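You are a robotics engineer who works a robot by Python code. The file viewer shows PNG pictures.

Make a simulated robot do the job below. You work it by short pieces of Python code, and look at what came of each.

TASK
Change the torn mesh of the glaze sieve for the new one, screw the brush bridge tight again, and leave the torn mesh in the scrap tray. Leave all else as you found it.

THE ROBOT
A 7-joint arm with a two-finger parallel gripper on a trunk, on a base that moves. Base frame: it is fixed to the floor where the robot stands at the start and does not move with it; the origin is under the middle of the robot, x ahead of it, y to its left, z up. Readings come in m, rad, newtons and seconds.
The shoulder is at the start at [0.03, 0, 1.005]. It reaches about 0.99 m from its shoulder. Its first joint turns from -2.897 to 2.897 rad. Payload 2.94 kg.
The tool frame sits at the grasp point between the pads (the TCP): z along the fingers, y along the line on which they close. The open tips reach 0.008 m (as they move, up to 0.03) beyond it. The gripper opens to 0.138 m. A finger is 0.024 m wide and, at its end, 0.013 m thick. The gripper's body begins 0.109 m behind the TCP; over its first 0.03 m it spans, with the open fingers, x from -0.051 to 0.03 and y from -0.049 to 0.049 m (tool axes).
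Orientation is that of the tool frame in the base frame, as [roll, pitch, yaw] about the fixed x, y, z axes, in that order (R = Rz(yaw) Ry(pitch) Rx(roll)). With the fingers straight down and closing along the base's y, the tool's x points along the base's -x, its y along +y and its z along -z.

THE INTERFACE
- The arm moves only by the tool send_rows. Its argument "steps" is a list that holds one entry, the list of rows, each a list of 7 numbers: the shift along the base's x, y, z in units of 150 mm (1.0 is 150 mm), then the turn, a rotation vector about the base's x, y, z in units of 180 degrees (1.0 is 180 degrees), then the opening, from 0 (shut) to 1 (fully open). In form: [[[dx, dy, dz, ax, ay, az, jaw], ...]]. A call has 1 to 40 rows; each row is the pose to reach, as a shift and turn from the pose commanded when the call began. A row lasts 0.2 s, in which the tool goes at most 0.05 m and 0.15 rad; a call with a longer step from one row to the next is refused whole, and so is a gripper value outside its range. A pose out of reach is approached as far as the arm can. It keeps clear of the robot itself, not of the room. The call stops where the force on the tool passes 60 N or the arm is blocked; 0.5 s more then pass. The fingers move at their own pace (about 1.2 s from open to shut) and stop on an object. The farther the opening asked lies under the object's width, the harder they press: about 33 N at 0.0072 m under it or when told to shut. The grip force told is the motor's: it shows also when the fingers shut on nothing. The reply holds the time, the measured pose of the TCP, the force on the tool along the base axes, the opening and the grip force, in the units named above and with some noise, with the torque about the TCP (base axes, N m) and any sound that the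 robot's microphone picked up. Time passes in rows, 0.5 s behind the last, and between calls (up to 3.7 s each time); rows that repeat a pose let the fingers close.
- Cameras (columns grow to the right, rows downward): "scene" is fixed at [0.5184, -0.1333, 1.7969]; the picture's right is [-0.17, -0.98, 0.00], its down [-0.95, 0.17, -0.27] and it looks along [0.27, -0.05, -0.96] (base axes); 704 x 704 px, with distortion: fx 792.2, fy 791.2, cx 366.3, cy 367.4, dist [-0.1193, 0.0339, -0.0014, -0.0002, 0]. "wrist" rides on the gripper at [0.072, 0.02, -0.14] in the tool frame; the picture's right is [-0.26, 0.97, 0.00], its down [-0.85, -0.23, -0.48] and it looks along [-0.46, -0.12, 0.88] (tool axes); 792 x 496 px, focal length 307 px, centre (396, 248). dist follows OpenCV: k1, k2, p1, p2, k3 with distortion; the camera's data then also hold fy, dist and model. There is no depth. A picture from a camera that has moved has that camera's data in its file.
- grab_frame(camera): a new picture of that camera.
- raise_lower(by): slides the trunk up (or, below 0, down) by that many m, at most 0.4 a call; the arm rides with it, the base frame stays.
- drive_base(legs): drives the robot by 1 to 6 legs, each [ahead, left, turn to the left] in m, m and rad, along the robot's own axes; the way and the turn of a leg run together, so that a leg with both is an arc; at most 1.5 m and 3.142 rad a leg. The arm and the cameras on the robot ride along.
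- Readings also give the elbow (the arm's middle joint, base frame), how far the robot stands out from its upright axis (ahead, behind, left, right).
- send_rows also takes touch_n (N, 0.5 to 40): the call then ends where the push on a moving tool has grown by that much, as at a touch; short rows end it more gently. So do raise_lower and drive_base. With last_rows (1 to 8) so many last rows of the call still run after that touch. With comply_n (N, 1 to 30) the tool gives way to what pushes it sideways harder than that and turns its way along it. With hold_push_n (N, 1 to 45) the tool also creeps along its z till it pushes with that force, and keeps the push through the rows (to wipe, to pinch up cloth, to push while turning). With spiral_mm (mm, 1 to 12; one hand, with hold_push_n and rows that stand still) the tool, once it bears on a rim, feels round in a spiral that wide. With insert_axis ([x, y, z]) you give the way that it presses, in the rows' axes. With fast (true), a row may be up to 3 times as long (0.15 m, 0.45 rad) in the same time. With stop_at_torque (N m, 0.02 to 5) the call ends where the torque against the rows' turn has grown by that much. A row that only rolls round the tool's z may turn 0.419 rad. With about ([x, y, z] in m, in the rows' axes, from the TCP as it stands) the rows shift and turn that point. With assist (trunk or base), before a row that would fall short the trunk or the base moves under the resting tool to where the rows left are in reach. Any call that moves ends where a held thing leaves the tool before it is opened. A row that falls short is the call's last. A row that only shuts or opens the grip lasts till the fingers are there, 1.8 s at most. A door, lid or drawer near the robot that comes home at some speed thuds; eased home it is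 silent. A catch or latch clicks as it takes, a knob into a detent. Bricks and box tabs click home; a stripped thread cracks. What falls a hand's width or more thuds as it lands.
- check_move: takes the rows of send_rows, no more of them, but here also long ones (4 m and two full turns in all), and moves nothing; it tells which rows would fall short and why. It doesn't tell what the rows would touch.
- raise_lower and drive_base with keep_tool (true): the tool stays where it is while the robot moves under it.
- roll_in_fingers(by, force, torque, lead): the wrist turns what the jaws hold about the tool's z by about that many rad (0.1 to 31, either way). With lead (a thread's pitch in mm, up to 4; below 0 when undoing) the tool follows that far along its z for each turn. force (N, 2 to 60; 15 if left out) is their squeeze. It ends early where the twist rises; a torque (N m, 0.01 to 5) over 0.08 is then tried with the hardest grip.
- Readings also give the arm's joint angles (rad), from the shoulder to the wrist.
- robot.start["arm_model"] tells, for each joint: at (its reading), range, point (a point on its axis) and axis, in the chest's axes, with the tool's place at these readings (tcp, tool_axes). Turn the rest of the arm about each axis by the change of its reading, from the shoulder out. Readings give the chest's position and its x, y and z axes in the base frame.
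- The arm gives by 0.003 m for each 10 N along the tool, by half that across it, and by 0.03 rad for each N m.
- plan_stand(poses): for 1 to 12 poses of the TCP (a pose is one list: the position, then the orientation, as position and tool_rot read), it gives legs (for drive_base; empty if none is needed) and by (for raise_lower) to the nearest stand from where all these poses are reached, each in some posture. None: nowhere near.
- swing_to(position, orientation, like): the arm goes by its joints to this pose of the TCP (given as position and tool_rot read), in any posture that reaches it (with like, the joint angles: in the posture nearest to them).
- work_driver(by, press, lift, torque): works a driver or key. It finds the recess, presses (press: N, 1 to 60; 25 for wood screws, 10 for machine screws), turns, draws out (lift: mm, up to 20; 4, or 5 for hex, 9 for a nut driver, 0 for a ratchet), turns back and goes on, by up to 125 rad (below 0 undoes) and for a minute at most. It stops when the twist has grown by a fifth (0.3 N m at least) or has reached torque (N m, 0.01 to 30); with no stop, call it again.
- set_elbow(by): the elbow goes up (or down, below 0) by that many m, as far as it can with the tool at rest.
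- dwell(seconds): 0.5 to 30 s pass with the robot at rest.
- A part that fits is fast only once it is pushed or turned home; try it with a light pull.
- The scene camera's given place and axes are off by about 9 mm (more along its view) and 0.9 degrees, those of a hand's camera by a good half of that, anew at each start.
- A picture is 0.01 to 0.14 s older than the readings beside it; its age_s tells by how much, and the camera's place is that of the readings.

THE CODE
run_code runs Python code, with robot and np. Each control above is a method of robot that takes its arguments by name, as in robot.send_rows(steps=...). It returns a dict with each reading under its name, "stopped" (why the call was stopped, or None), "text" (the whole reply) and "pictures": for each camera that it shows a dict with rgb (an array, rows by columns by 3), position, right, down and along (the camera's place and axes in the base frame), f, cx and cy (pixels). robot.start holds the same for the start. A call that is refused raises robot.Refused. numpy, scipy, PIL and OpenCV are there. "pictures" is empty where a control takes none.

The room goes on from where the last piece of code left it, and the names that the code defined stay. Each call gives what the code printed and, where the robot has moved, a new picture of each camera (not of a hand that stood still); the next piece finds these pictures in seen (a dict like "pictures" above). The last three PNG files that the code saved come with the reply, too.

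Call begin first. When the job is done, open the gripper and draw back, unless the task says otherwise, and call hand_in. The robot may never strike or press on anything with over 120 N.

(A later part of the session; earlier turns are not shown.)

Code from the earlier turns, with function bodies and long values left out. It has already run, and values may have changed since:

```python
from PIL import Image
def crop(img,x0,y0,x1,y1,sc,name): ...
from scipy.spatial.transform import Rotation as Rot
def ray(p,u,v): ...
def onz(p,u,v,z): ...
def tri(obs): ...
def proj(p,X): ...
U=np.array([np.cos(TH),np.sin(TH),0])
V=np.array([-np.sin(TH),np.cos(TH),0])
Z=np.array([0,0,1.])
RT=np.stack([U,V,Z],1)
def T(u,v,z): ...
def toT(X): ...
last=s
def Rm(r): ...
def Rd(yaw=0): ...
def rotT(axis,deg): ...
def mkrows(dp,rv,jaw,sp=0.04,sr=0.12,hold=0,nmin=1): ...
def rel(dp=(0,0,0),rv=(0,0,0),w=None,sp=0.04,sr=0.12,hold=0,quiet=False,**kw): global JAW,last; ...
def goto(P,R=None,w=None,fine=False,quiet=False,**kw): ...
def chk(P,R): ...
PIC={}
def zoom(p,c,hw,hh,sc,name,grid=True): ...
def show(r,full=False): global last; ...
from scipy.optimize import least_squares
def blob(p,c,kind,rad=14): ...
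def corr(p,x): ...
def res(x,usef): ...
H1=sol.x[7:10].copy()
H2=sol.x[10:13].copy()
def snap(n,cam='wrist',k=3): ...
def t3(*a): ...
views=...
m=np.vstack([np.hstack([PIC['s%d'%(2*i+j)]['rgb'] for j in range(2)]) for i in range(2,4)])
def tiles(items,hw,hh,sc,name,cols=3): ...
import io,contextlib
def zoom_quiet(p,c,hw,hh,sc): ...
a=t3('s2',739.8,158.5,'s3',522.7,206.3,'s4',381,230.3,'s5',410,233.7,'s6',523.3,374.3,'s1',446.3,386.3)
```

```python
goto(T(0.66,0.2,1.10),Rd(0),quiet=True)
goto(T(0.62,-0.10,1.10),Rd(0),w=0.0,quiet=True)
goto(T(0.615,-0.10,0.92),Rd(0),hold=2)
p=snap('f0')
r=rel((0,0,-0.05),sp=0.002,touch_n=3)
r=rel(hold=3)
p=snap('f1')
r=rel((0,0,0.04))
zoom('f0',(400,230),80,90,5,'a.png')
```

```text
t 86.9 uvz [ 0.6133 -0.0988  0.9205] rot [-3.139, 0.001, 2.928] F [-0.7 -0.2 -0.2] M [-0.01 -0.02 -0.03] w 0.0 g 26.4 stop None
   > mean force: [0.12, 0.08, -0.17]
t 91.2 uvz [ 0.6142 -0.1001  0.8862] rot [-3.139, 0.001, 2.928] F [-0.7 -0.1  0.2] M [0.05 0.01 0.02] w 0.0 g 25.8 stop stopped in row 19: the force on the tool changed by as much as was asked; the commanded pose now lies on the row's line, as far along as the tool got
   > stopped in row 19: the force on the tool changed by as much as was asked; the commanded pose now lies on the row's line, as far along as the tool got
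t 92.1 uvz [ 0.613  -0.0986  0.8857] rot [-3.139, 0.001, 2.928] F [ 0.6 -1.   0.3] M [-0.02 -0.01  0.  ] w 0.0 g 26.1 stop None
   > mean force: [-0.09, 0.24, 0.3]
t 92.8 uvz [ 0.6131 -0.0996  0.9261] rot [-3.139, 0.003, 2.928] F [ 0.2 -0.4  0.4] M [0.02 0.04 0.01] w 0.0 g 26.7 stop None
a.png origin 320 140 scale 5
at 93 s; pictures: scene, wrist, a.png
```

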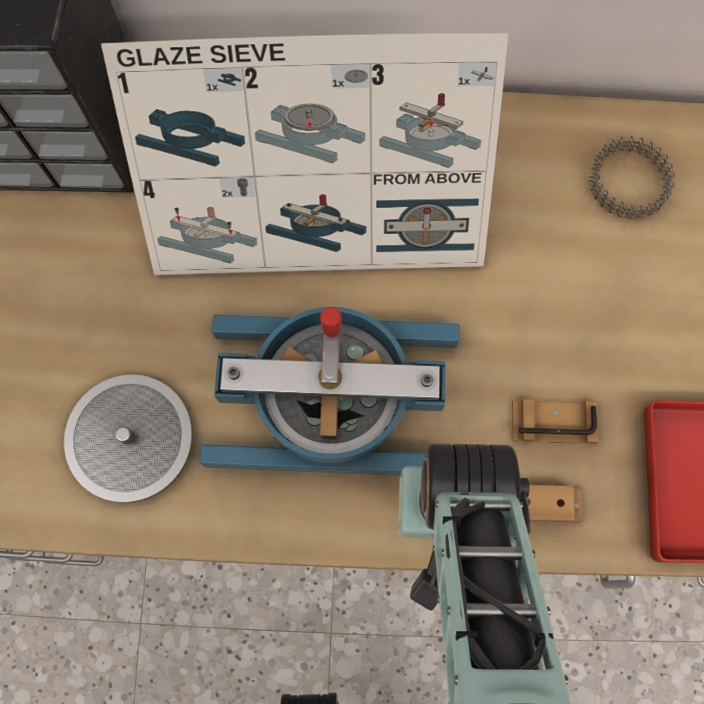

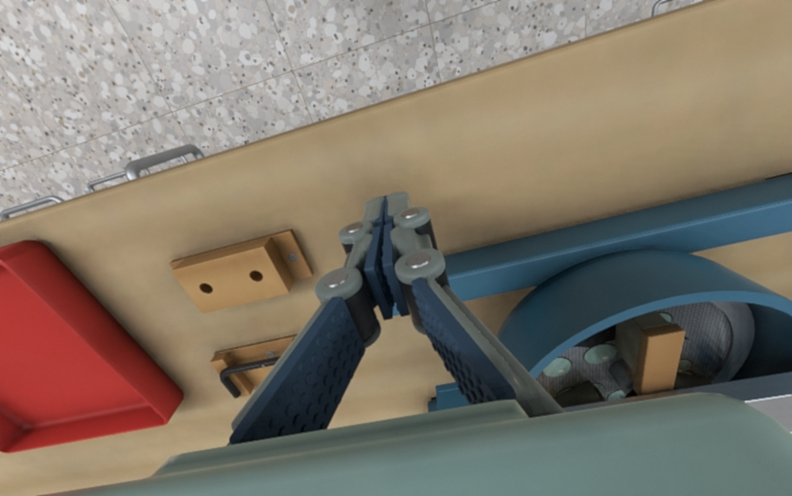

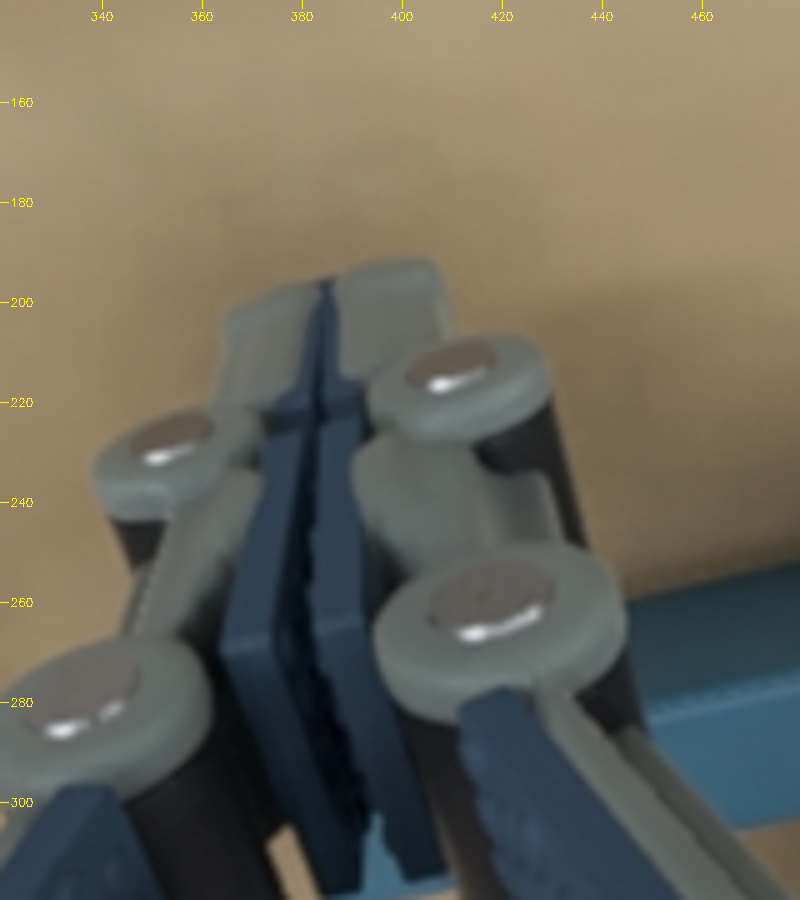

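```python
def toolray(u,v):
    p=PIC['f0'];o,d=ray(p,u,v);return p['R'].T@(o-p['tcp']),p['R'].T@d
def toolpt(u,v,ax,val):
    o,d=toolray(u,v);return o+d*(val-o[ax])/d[ax]
def toolproj(X):
    p=PIC['f0'];return proj(p,p['tcp']+p['R']@np.array(X))
for n,a in [('tip',(384.5,196)),('distal end',(382.5,221)),('mid start',(382,225)),('mid end',(378,267)),('outer tip R',(406,191.5)),('outer tip L',(365,202))]:
    print(n,toolpt(*a,0,0.012),toolpt(*a,0,0.011))
print('open pads')
for n,a in [('R tip near',(529,170)),('R tip far',(532,215)),('L tip near',(256,241)),('L tip far',(276,276)),('R distal base near',(567,189)),('R distal base far',(565,244))]:
    print(n,toolpt(*a,1,0.069*(1 if n[0]=='R' else -1)))
print(toolproj([0,0,0.09]),toolproj([0,0,0.07]))
for yaw in(90,-90):
    R=rotT(U,45)@Rd(yaw);print(yaw,toT(R[:,2]),toT(R[:,0]));chk(T(0.725,-0.28,0.90),R)
    R=rotT(U,-45)@Rd(yaw);chk(T(0.64,-0.23,0.95),R)
```

```text
tip [0.012 0.    0.023] [ 0.011  -0.0004  0.0261]
distal end [ 0.012   0.0004 -0.0107] [ 0.011  -0.     -0.0082]
mid start [ 0.012   0.0003 -0.0149] [ 0.011  -0.0001 -0.0125]
mid end [ 0.012   0.0005 -0.0487] [ 0.011   0.0001 -0.047 ]
outer tip R [0.012  0.0118 0.021 ] [0.011  0.0117 0.0241]
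outer tip L [ 0.012  -0.0108  0.0216] [ 0.011  -0.0115  0.0248]
open pads
R tip near [0.0122 0.069  0.0046]
R tip far [-0.0106  0.069   0.0049]
L tip near [ 0.0116 -0.069   0.0067]
L tip far [-0.0112 -0.069   0.0072]
R distal base near [ 0.0147  0.069  -0.0309]
R distal base far [-0.0089  0.069  -0.0287]
[392.3867 181.3661] [391.9779 189.7004]
90 [-0.      0.7071 -0.7071] [-0.     -0.7071 -0.7071]
every row is in reach
every row is in reach
-90 [-0.      0.7071 -0.7071] [-0.      0.7071  0.7071]
every row is in reach
every row is in reach
at 93 s; pictures: scene, wrist
```

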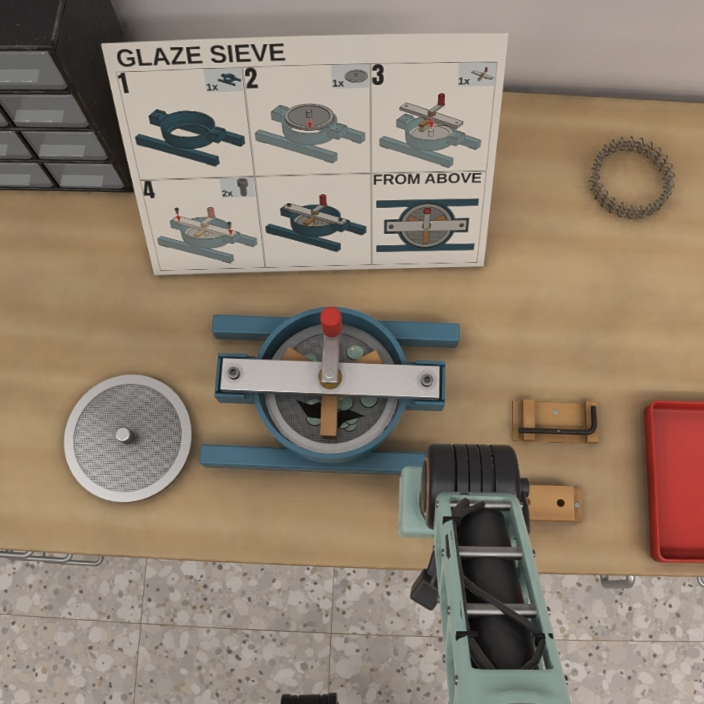

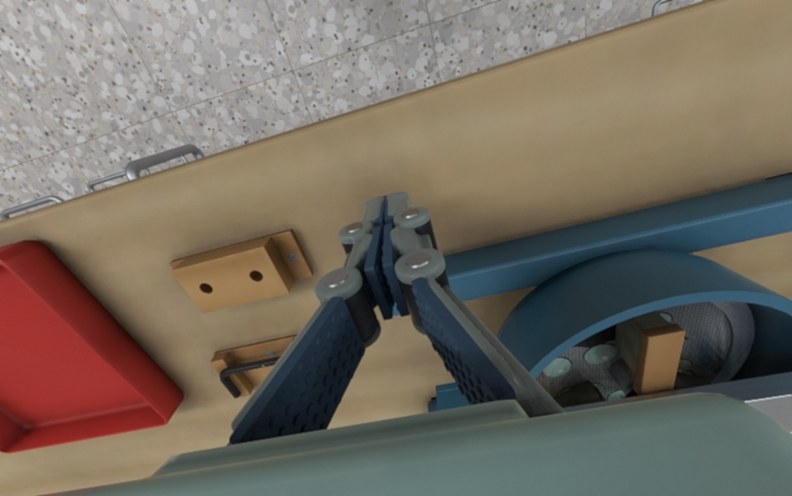

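```python
goto(T(0.64,-0.2,1.02),Rd(0),w=0.03,quiet=True)
RK=rotT(U,45)@Rd(-90)
PK=T(0.725,-0.2696,0.894)
goto(T(0.70,-0.27,1.0),Rd(-90),quiet=True)
goto(PK+0.07*Z,RK,quiet=True)
goto(PK+0.025*Z,RK,fine=True)
print(last['joint angles'])
p=snap('g0');zoom('g0',(400,220),110,90,5,'a.png')
print(proj(p,T(0.7251,-0.2455,0.8801)),proj(p,T(0.7247,-0.1989,0.8776)))
```

```text
t 101.2 uvz [ 0.7263 -0.27    0.9174] rot [3.134, -0.784, 1.366] F [-0.5  1.2  0.7] M [-0.    0.01  0.02] w 0.0299 g 0.1 stop None
[0.635, 1.042, 0.007, 1.054, 0.606, 1.573, 0.771]
a.png origin 290 130 scale 5
[395.0191 217.9979] [382.4832 157.1359]
at 101 s; pictures: scene, wrist, a.png
```

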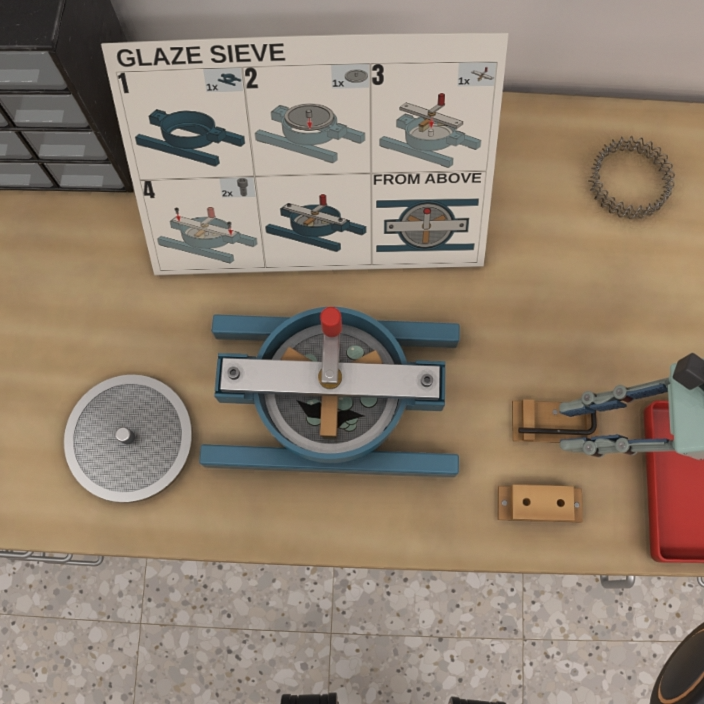

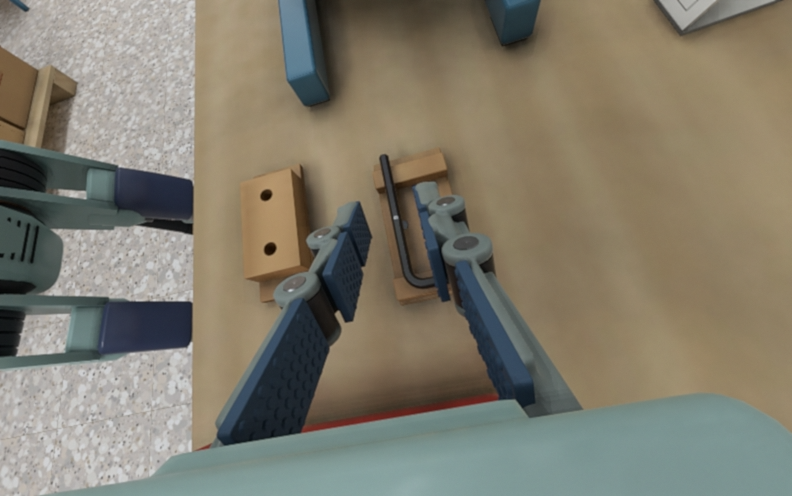

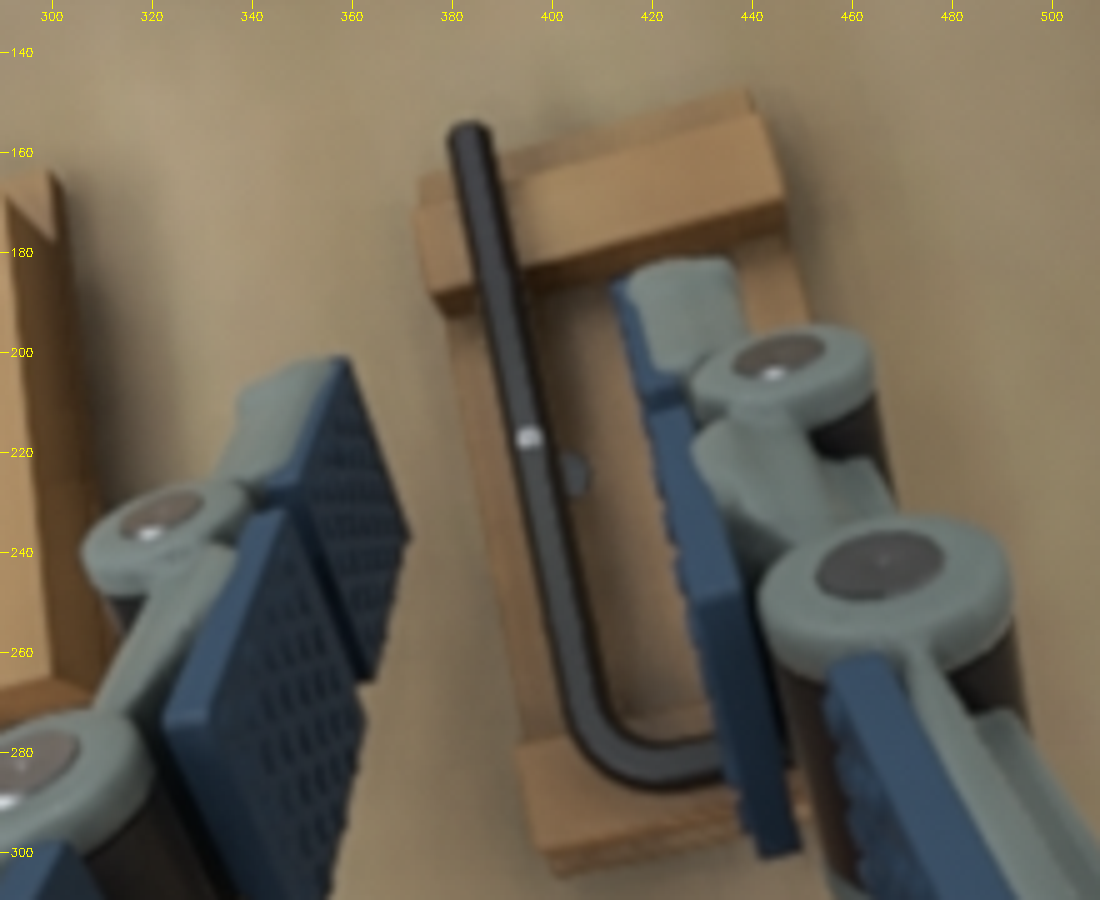

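```python
rel(w=0.02,hold=1,quiet=True)
r=goto(PK,RK,sp=0.004,touch_n=4)
if not r['stopped']:
    r=rel(w=0.010,hold=2)
    r=rel(w=0.002,hold=4)
p=snap('g1');zoom('g1',(400,220),110,90,5,'a.png')
```

```text
t 103.5 uvz [ 0.7255 -0.2699  0.8946] rot [-3.137, -0.786, 1.355] F [-0.6 -0.7 -0.2] M [ 0.01 -0.03  0.03] w 0.02 g 0.0 stop None
t 104.5 uvz [ 0.7253 -0.27    0.8949] rot [-3.139, -0.786, 1.355] F [-0.1 -1.8  0.6] M [-0.02  0.02  0.  ] w 0.0099 g 0.1 stop None
   > mean force: [-0.16, -0.09, 0.28]
t 106.1 uvz [ 0.7253 -0.2699  0.8949] rot [-3.139, -0.786, 1.355] F [ 0.6  0.3 -0.2] M [-0.01  0.02  0.  ] w 0.007 g 32.8 stop None
   > mean force: [0.04, -0.17, 0.12]
a.png origin 290 130 scale 5
at 106 s; pictures: scene, wrist, a.png
```

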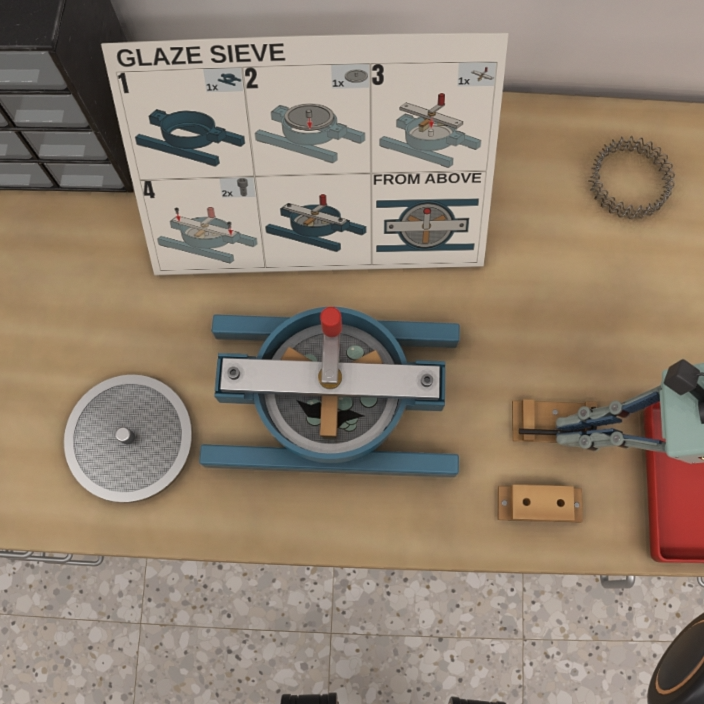

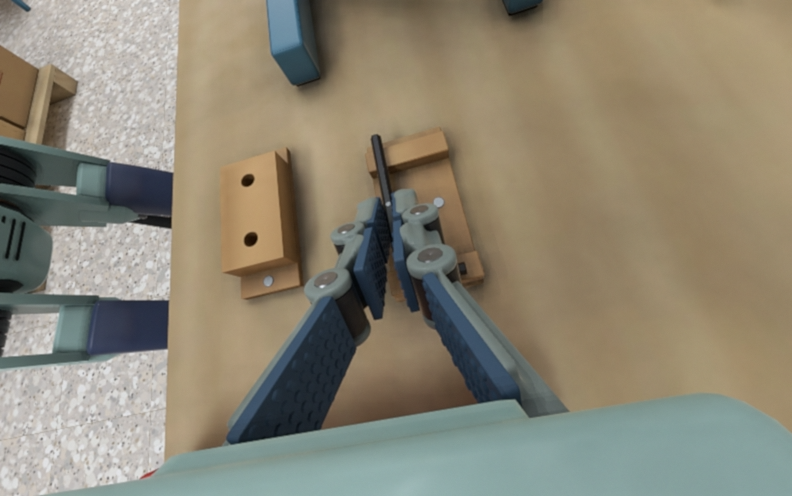

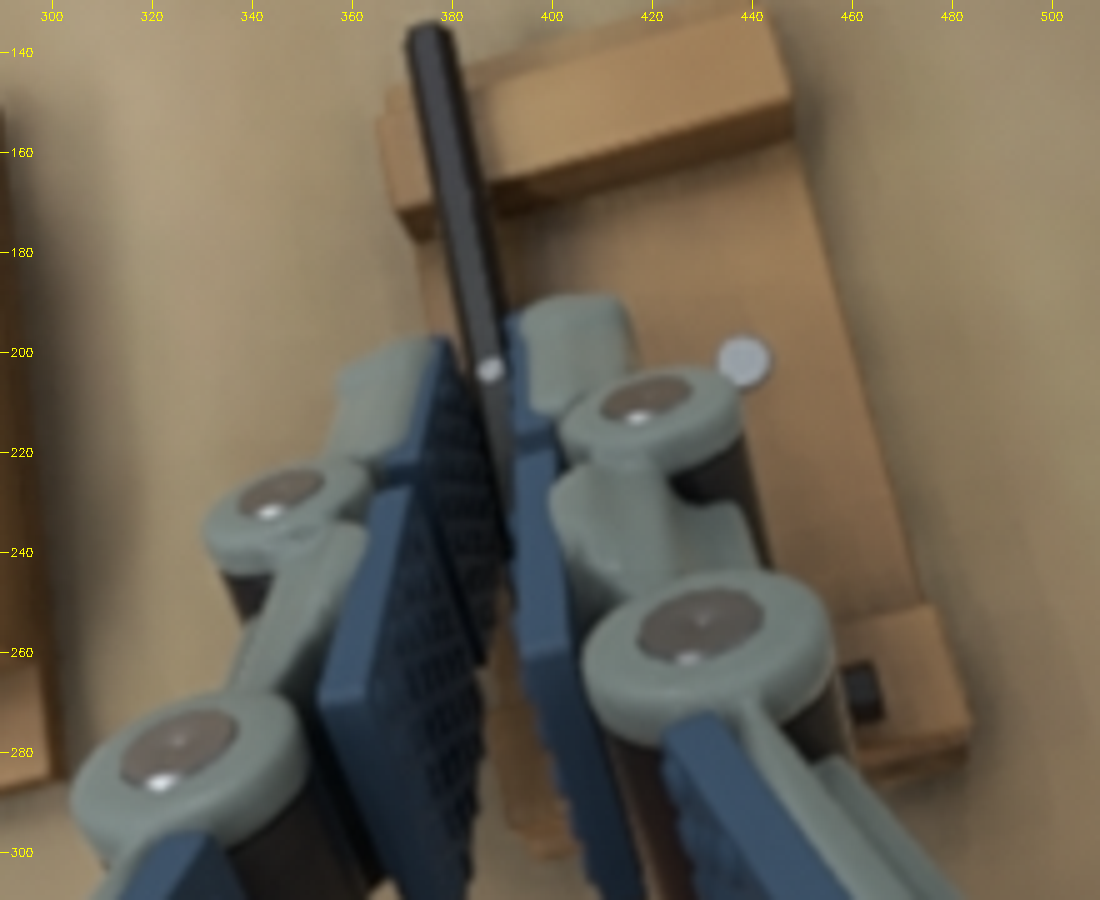

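```python
KEY_PICK=(np.array(last['position']),Rm(last))
tipT=RK.T@(T(0.7253,-0.1989,0.8770)-T(0.7253,-0.2699,0.8949));print(tipT)
rel((0,0,0.01),sp=0.005,quiet=True)
rel((0,0,0.10),quiet=True)
RV=rotT(U,-45)@Rd(-90)
goto(H2+0.05*Z-RV@tipT,RV,quiet=True)
goto(H2+0.006*Z-RV@tipT,RV,fine=True,sp=0.02)
print(last['joint angles'])
p=snap('g2');zoom('g2',(380,150),60,60,8,'a.png')
print(proj(p,H2),proj(p,H1),toolproj(tipT))
p=snap('g2s','scene');zoom('g2s',(550,490),60,50,8,'b.png')
```

```text
[0.0375 0.     0.0629]
t 113.0 uvz [ 0.6402 -0.2295  0.9585] rot [-3.138, 0.787, 1.362] F [-0.2  0.4 -0.8] M [-0.01  0.05  0.  ] w 0.007 g 32.6 stop None
[-0.456, 0.527, -0.438, 1.99, -0.764, 0.89, 2.196]
a.png origin 320 90 scale 8
[372.9803 127.2773] [351.3512  75.5227] [374.9889 135.923 ]
b.png origin 490 440 scale 8
at 113 s; pictures: scene, wrist, a.png, b.png
```

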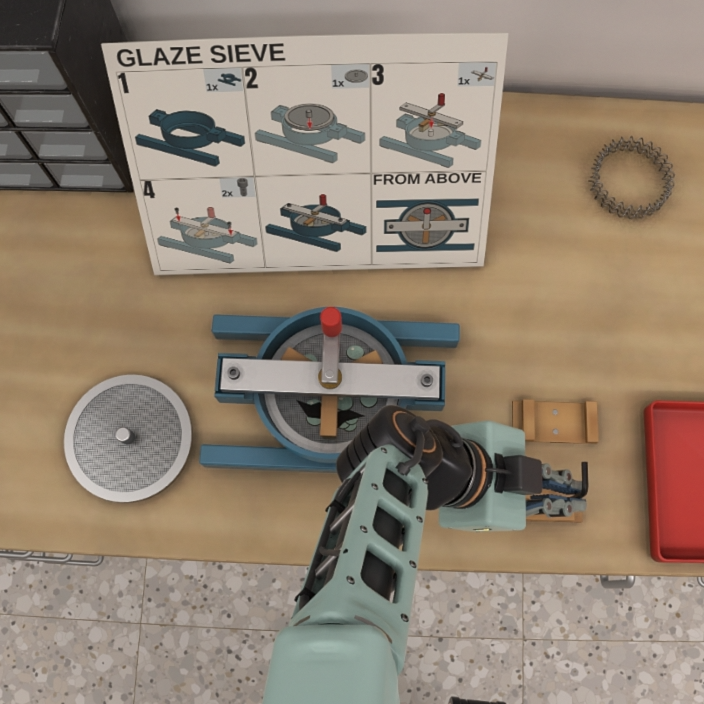

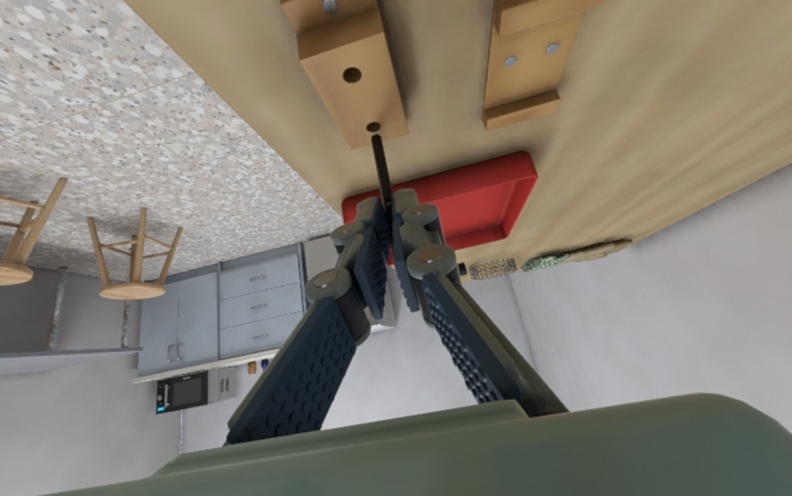

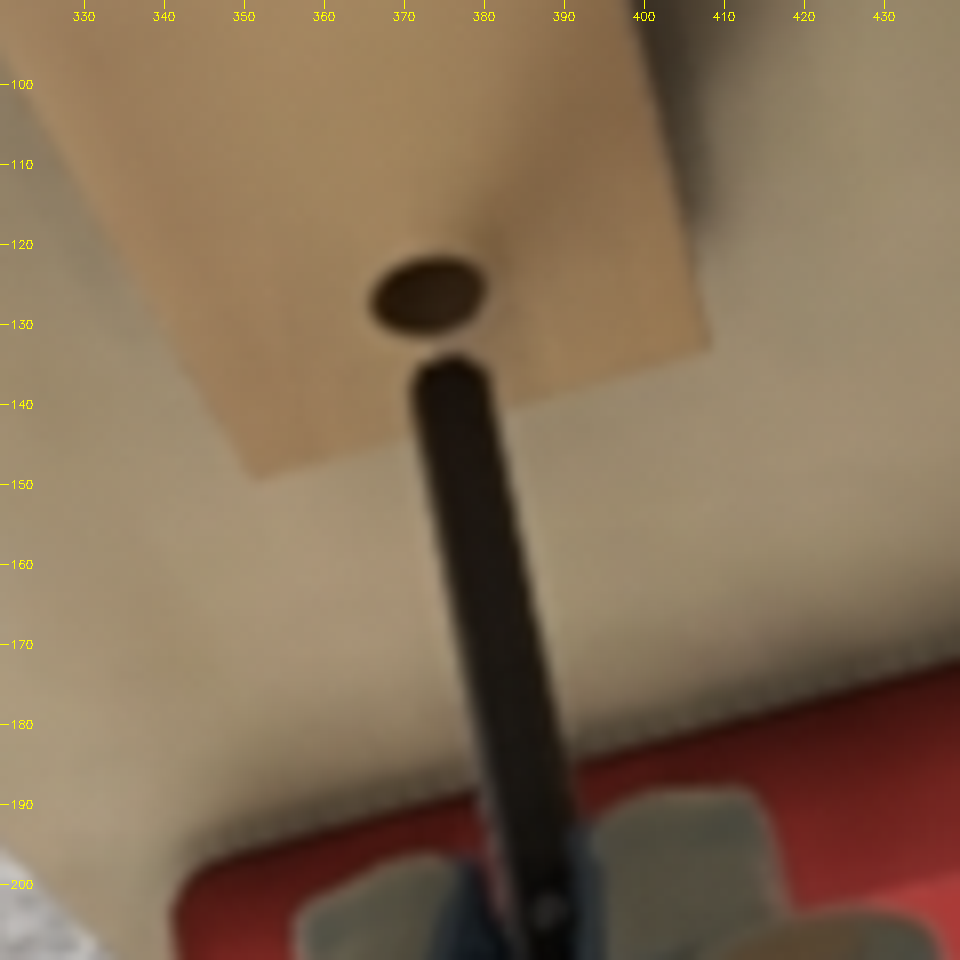

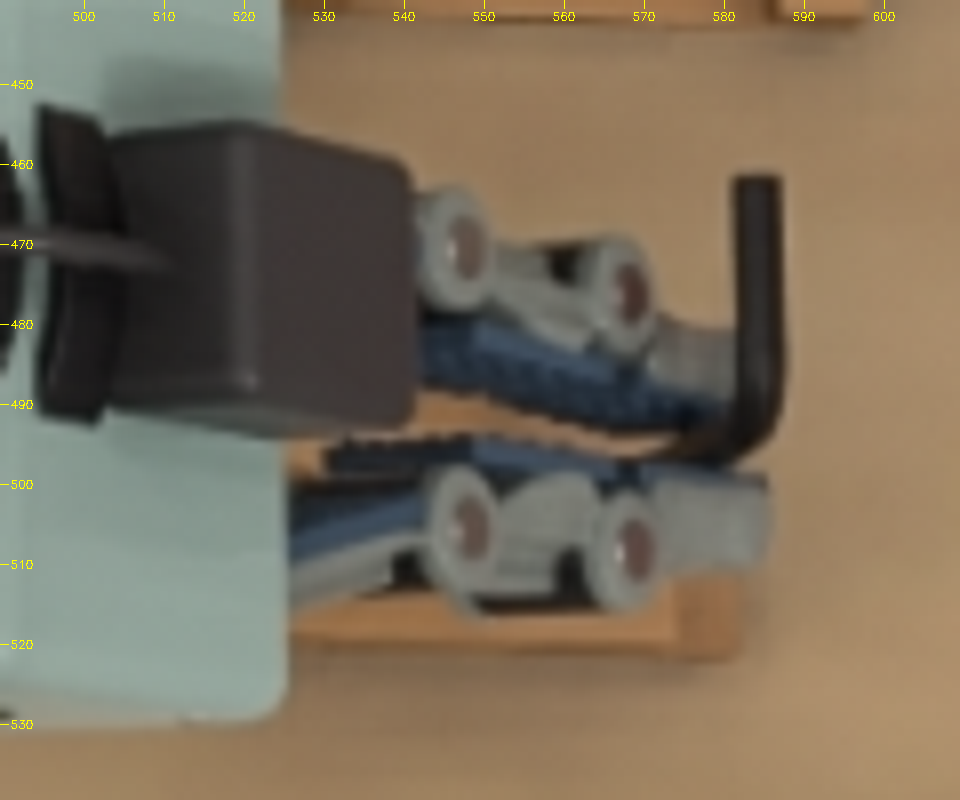

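```python
rel(0.001*V,quiet=True)
r=rel((0,0,-0.032),sp=0.002,touch_n=3)
r=rel(hold=3)
print('tip',toT(np.array(last['position'])+Rm(last)@tipT))
p=snap('g3');zoom('g3',(380,170),60,60,8,'a.png')
```

```text
t 116.7 uvz [ 0.64   -0.2302  0.9371] rot [-3.14, 0.787, 1.362] F [0.7 0.2 0.3] M [-0.    0.01  0.01] w 0.007 g 32.8 stop stopped in row 13: the force on the tool changed by as much as was asked; the commanded pose now lies on the row's line, as far along as the tool got
   > stopped in row 13: the force on the tool changed by as much as was asked; the commanded pose now lies on the row's line, as far along as the tool got
t 117.5 uvz [ 0.64   -0.2302  0.9371] rot [-3.14, 0.787, 1.362] F [-0.7  0.1 -0.3] M [ 0.01 -0.04  0.04] w 0.007 g 33.0 stop None
   > mean force: [-0.1, -0.08, 0.55]
tip [ 0.6399 -0.2482  0.8661]
a.png origin 320 110 scale 8
at 118 s; pictures: scene, wrist, a.png
```

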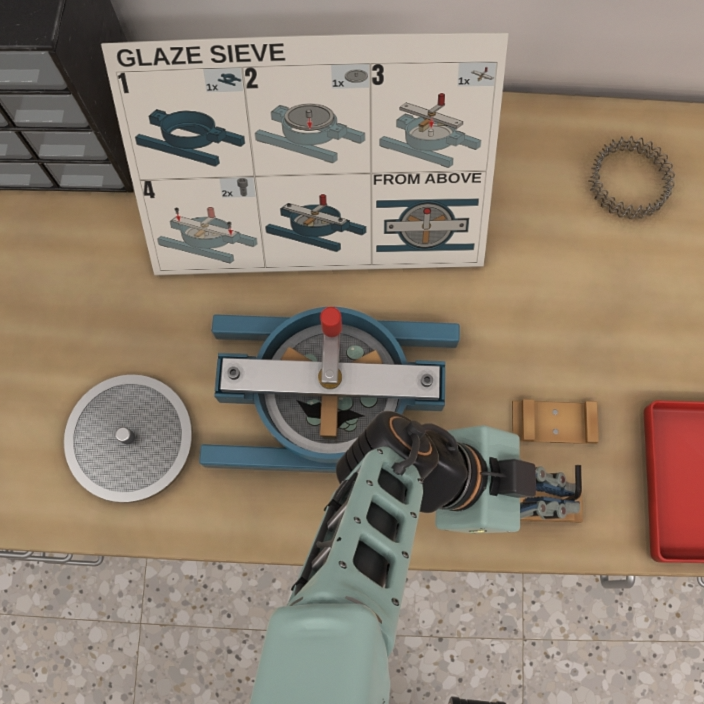

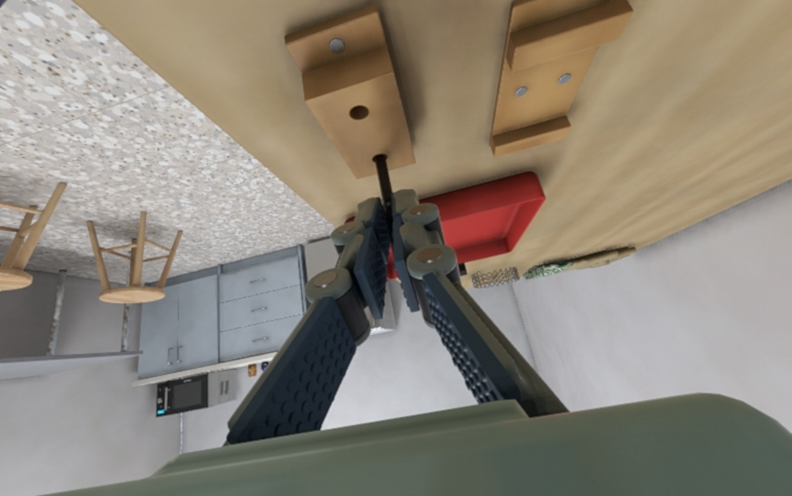

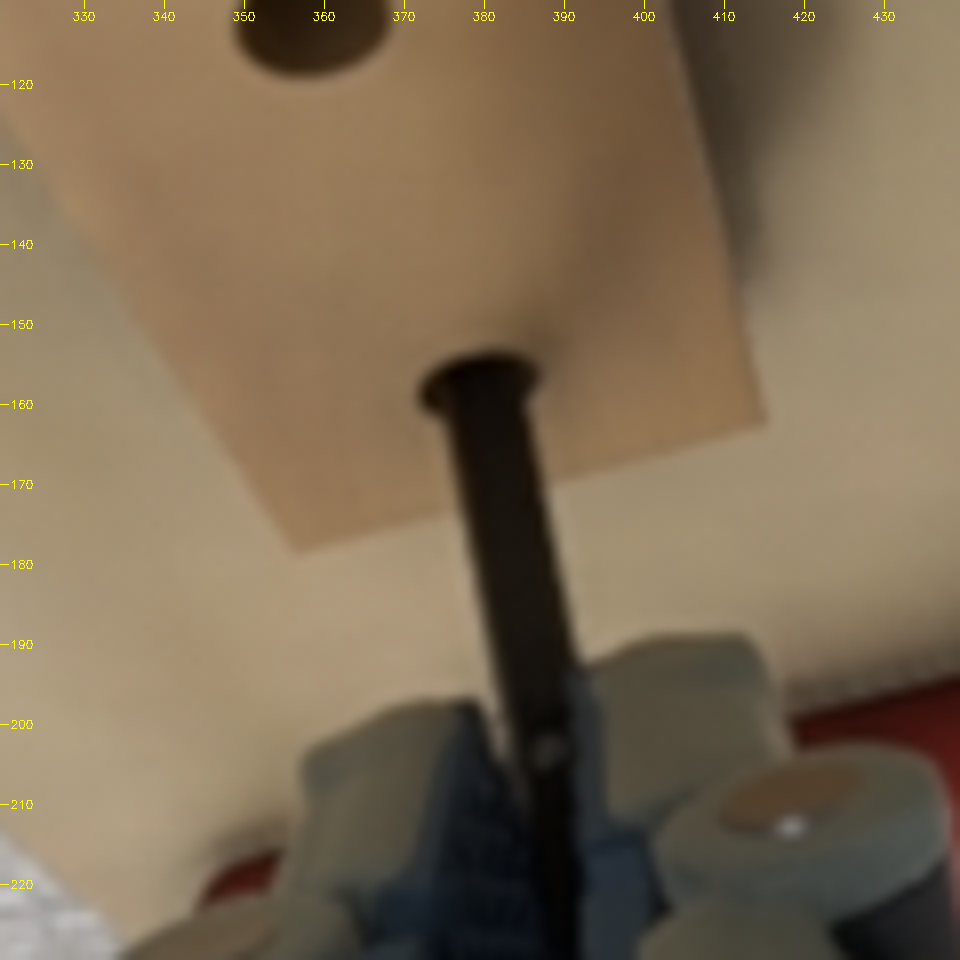

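```python
rel(w=0.012,hold=2,quiet=True)
rel(w=0.022,hold=2,quiet=True)
rel(w=0.045,hold=2,quiet=True)
p=snap('g4')
rel(0.035*V,sp=0.01,touch_n=3)
rel(0.02*V+0.08*Z,quiet=True)
goto(T(0.645,-0.235,1.03),Rd(-90),w=0.09,hold=3,quiet=True);snap('g5')
goto(T(0.645,-0.246,1.01),Rd(0),hold=3,quiet=True);snap('g6')
goto(T(0.645,-0.246,1.01),Rd(90),hold=3,quiet=True);snap('g7')
goto(T(0.645,-0.246,1.01),Rd(175),hold=3,quiet=True);snap('g8')
tiles([(n,T(0.65,-0.246,0.925)) for n in('g5','g6','g7','g8')],65,65,5,'a.png',2)
```

```text
t 122.6 uvz [ 0.6399 -0.1938  0.9369] rot [-3.14, 0.787, 1.362] F [0.1 0.3 0.2] M [-0.    0.05  0.06] w 0.0452 g 0.1 stop None
at 136 s; pictures: scene, wrist, _z.png, a.png
```

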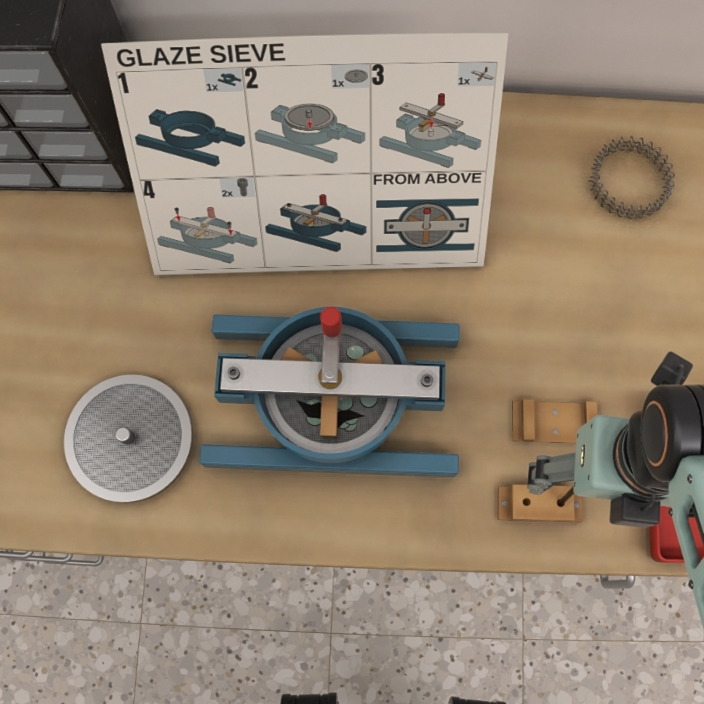

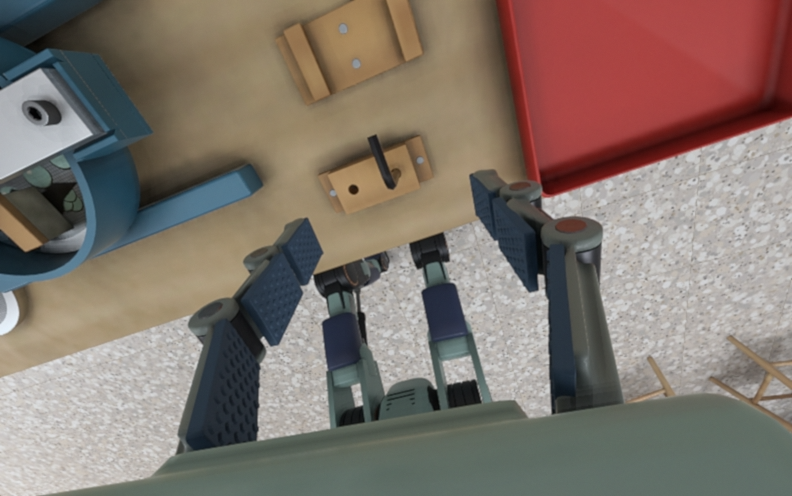

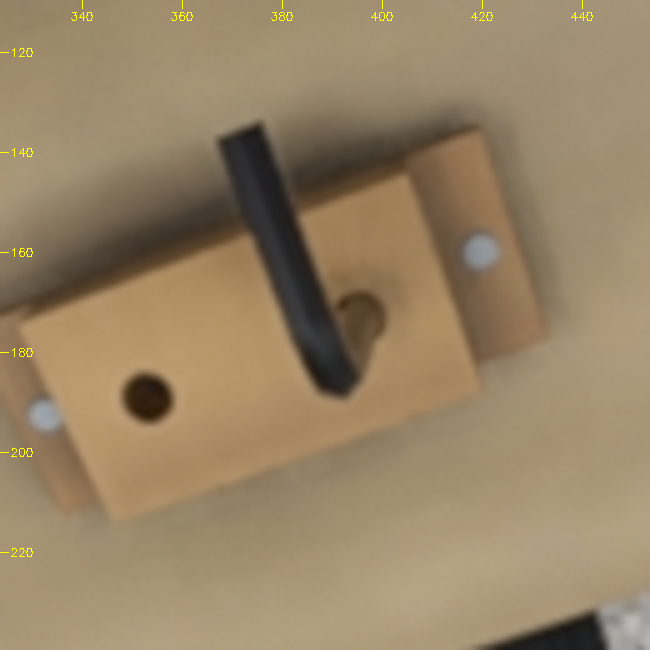

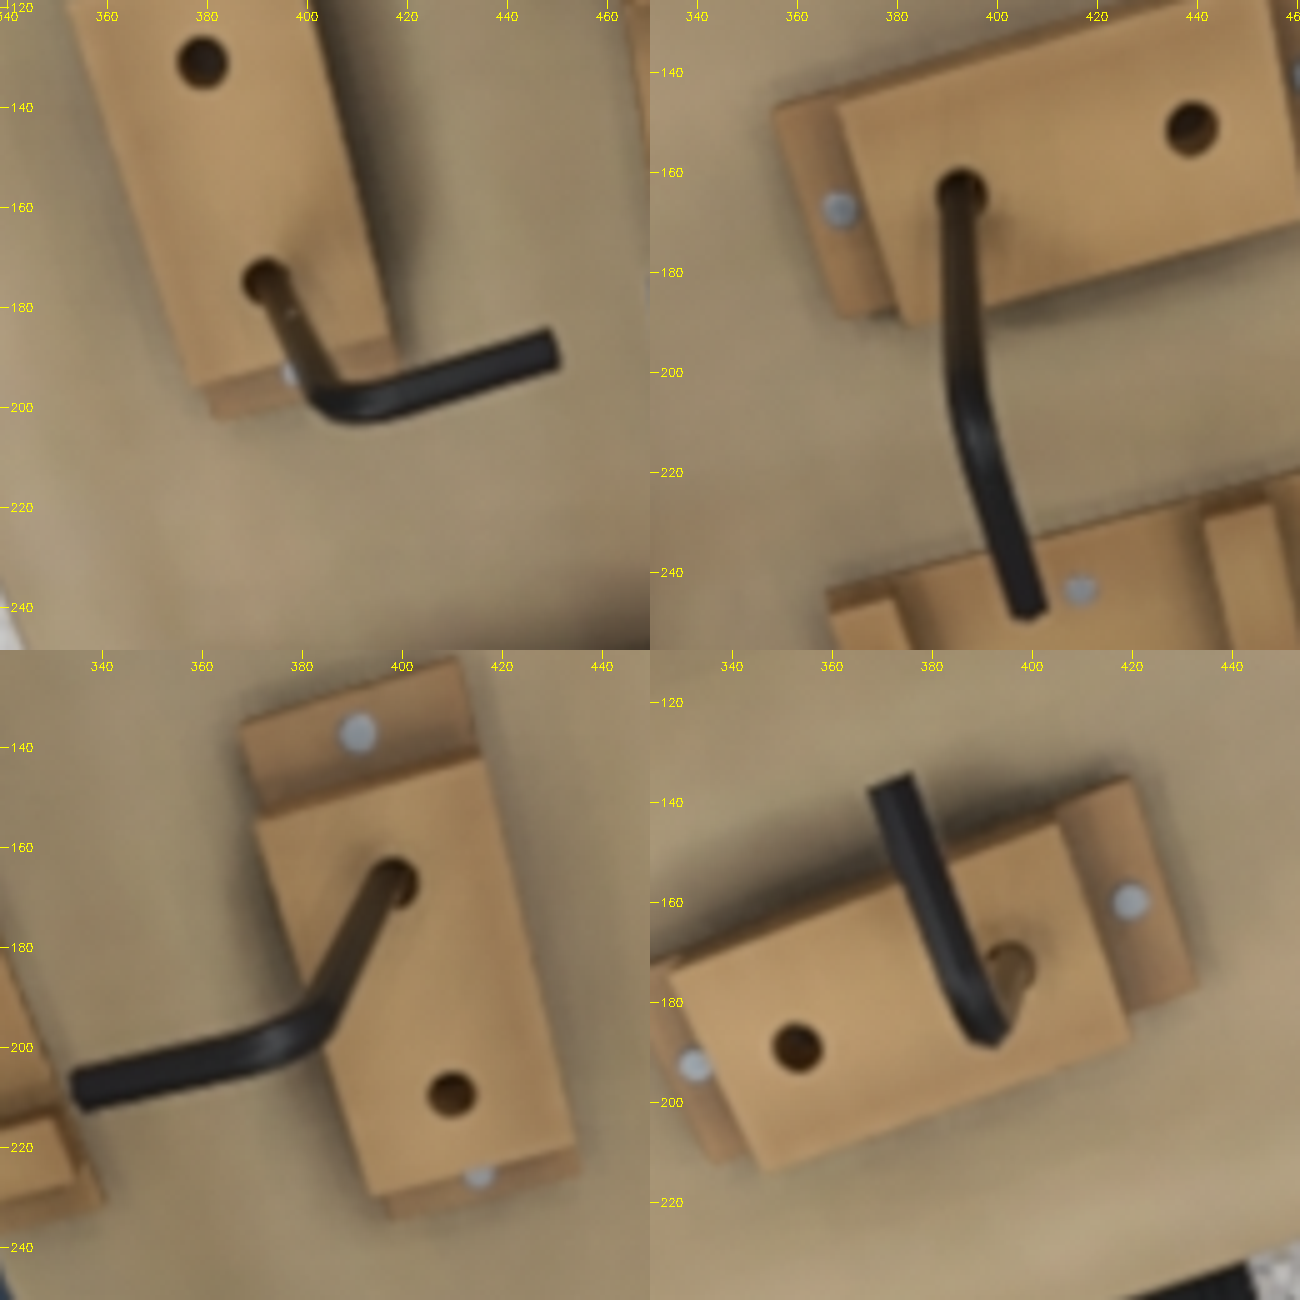

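```python
def org(n,c,hw,hh):
    q=proj(PIC[n],c);return np.array([int(q[0]-hw),int(q[1]-hh)])
O={n:org(n,T(0.65,-0.246,0.925),65,65) for n in('g5','g6','g7','g8')}
off={'g5':(0,0),'g6':(650,0),'g7':(0,650),'g8':(650,650)}
def px(n,x,y): return O[n]+(np.array([x,y])-off[n])/5-0.5
E={'g5':(556,348),'g6':(1029,612),'g7':(76,1092),'g8':(890,781)}
LG={'g5':[(272,292),(316,378)],'g6':[(957,210),(964,360)],'g7':[(388,885),(330,995)]}
SH={'g5':[(420,391),(520,360)],'g6':[(995,500),(1018,580)],'g7':[(240,1057),(120,1082)],'g8':[(958,970),(905,825)]}
HH={'g5':(203,62),'g6':(1191,128),'g7':(452,1094),'g8':(797,1047)}
for n in O:
    e=H1-onz(PIC[n],*px(n,*HH[n]),H1[2]);print(n,toT(e));PIC[n]['position']=PIC[n]['position']+e
def keymodel(x):
    R=RT@Rot.from_rotvec(x[3:6]).as_matrix();A=RT@x[:3]
    C=A+0.0906*R[:,2];return A,C,C+0.033*R[:,0],R
def dl(p,A,B,q):
    a,b=proj(p,A),proj(p,B);d=(b-a)/np.linalg.norm(b-a);return d[0]*(q-a)[1]-d[1]*(q-a)[0]
def rk(x):
    A,C,Ee,R=keymodel(x);o=[]
    for n in E: o+=list(proj(PIC[n],Ee)-px(n,*E[n]))
    for n in LG: o+=[dl(PIC[n],A,C,px(n,*q)) for q in LG[n]]
    for n in SH: o+=[dl(PIC[n],C,Ee,px(n,*q)) for q in SH[n]]
    return np.array(o)
so=least_squares(rk,[0.639,-0.246,0.866,0,.15,0],x_scale=[.001]*3+[.01]*3)
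A,C,Ee,RKEY=keymodel(so.x);print(so.x,np.degrees(so.x[3:]),toT(C),toT(Ee),rk(so.x).round(1))
```

```text
g5 [0.0014 0.0006 0.    ]
g6 [0.0006 0.0006 0.    ]
g7 [0.0004 0.0008 0.    ]
g8 [ 0.0001 -0.0002  0.    ]
[ 0.6383 -0.2467  0.8679  0.0078  0.1382 -0.0059] [ 0.447   7.9195 -0.3387] [ 0.6508 -0.2474  0.9577] [ 0.6835 -0.2476  0.9531] [-0.1  0.2 -0.3 -0.1  0.1 -0.1 -0.7 -0.6  0.1 -0.3  0.  -0.2 -0.1  0.6
  0.1  0.  -0.5 -0.1 -0.2 -0.   0.2  0.3]
at 136 s; pictures: none, as the robot has not moved
```

```python
RG=np.stack([-RKEY[:,0],RKEY[:,1],-RKEY[:,2]],1)
PG=C+0.002*RG[:,2]
goto(T(0.655,-0.247,1.03),Rd(90),w=0.03,quiet=True)
goto(PG-0.05*RG[:,2],RG,fine=True)
r=goto(PG,RG,sp=0.005,touch_n=3)
goto(PG,RG,hold=2)
p=snap('g9');zoom('g9',(390,210),80,70,6,'a.png')
print(toolproj([0,0,0.0886]),toolproj([0,0,0.074]),proj(p,H2))
```

```text
t 142.8 uvz [ 0.6586 -0.2489  1.0048] rot [3.138, -0.139, 2.926] F [ 0.7  0.9 -0.6] M [-0.05  0.01 -0.01] w 0.0301 g 0.0 stop None
t 145.2 uvz [ 0.6511 -0.2475  0.9559] rot [3.138, -0.139, 2.926] F [-0.3  0.3  0.2] M [-0.01 -0.    0.03] w 0.0301 g 0.1 stop None
t 145.9 uvz [ 0.6497 -0.2487  0.956 ] rot [3.129, -0.14, 2.929] F [-0.2  0.2  0.6] M [ 0.   -0.01  0.01] w 0.0301 g 0.0 stop None
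   > mean force: [0.54, 0.01, 0.31]
a.png origin 310 140 scale 6
[392.3601 181.9076] [392.065  187.9244] [392.4292 189.4608]
at 146 s; pictures: scene, wrist, a.png
```

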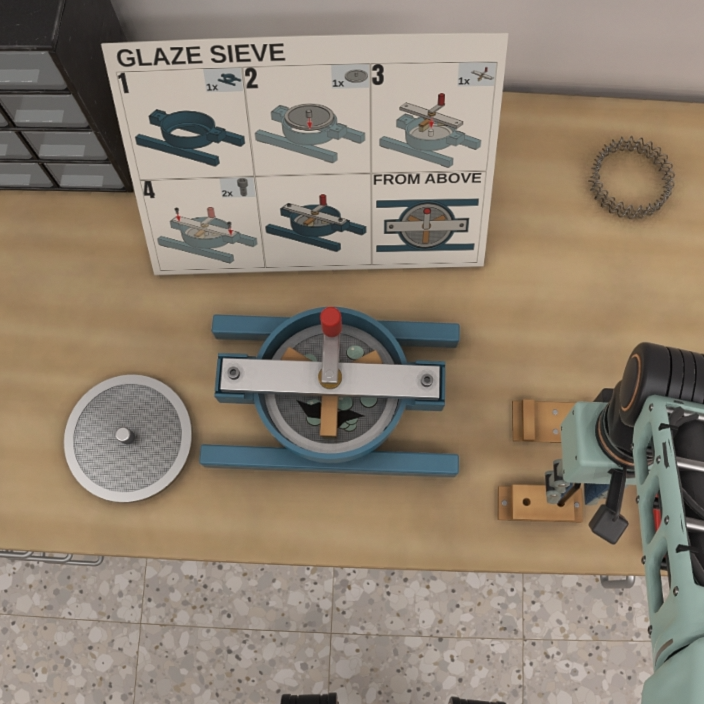

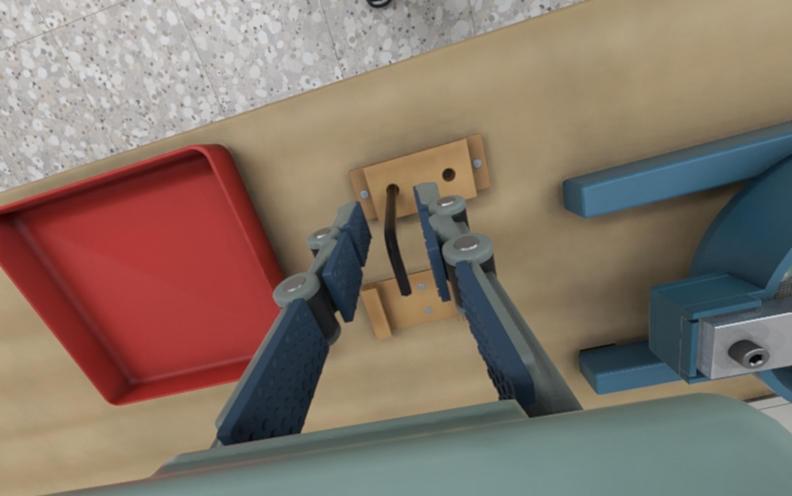

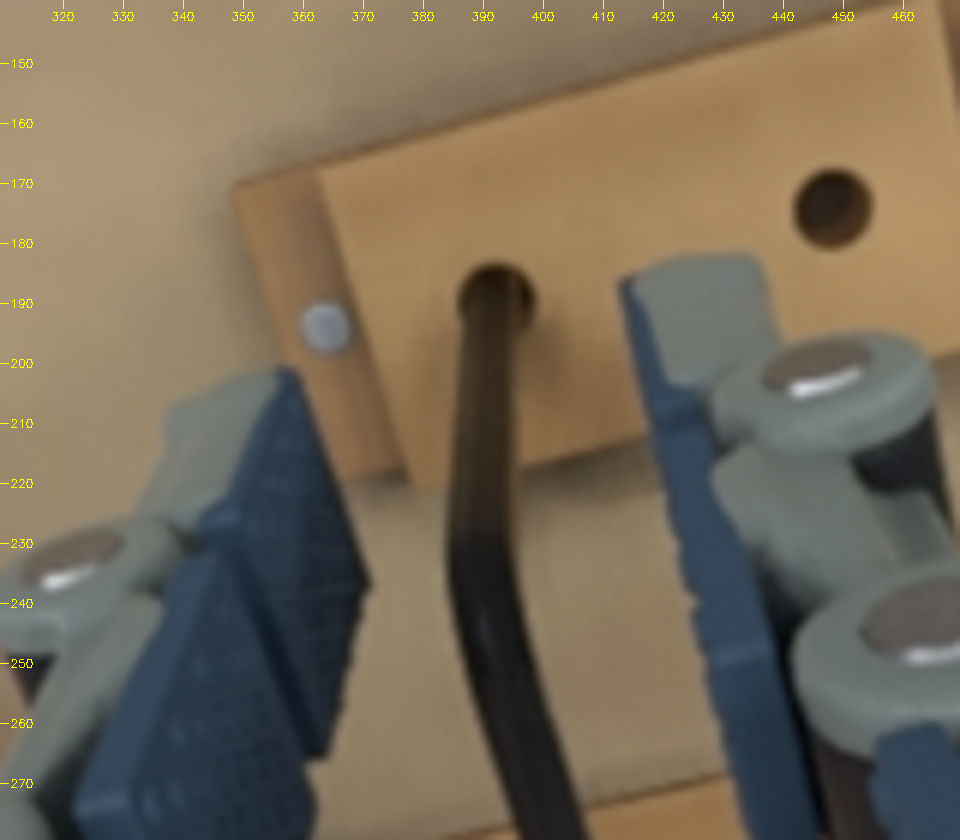

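```python
rel(w=0.012,hold=2,quiet=True)
rel(w=0.0,hold=5)
r=rel(-0.03*RG[:,2],sp=0.004,touch_n=6)
rel(0.09*Z,quiet=True)
goto(T(0.66,-0.18,1.09),Rd(0),hold=2)
p=snap('g10');zoom('g10',(395,230),70,80,6,'a.png')
print(toolproj([0,0,0.0886]),toolproj([-0.033,0,-0.002]))
```

```text
t 149.1 uvz [ 0.6496 -0.2488  0.956 ] rot [3.129, -0.131, 2.929] F [-0.1  0.5 -0.5] M [-0.01  0.02  0.  ] w 0.006 g 32.0 stop None
   > mean force: [-0.09, -0.23, 0.07]
t 151.1 uvz [ 0.6542 -0.2469  0.9847] rot [3.129, -0.131, 2.929] F [ 0.7 -0.7 -0.6] M [-0.02  0.01  0.03] w 0.006 g 31.8 stop None
t 153.2 uvz [ 0.6615 -0.1797  1.0889] rot [3.14, -0.001, 2.928] F [-0.4  0.5 -0.5] M [ 0.03 -0.   -0.01] w 0.006 g 31.9 stop None
   > mean force: [0.43, 0.83, -0.34]
a.png origin 325 150 scale 6
[392.3601 181.9076] [406.9188 289.8639]
at 153 s; pictures: scene, wrist, a.png
```

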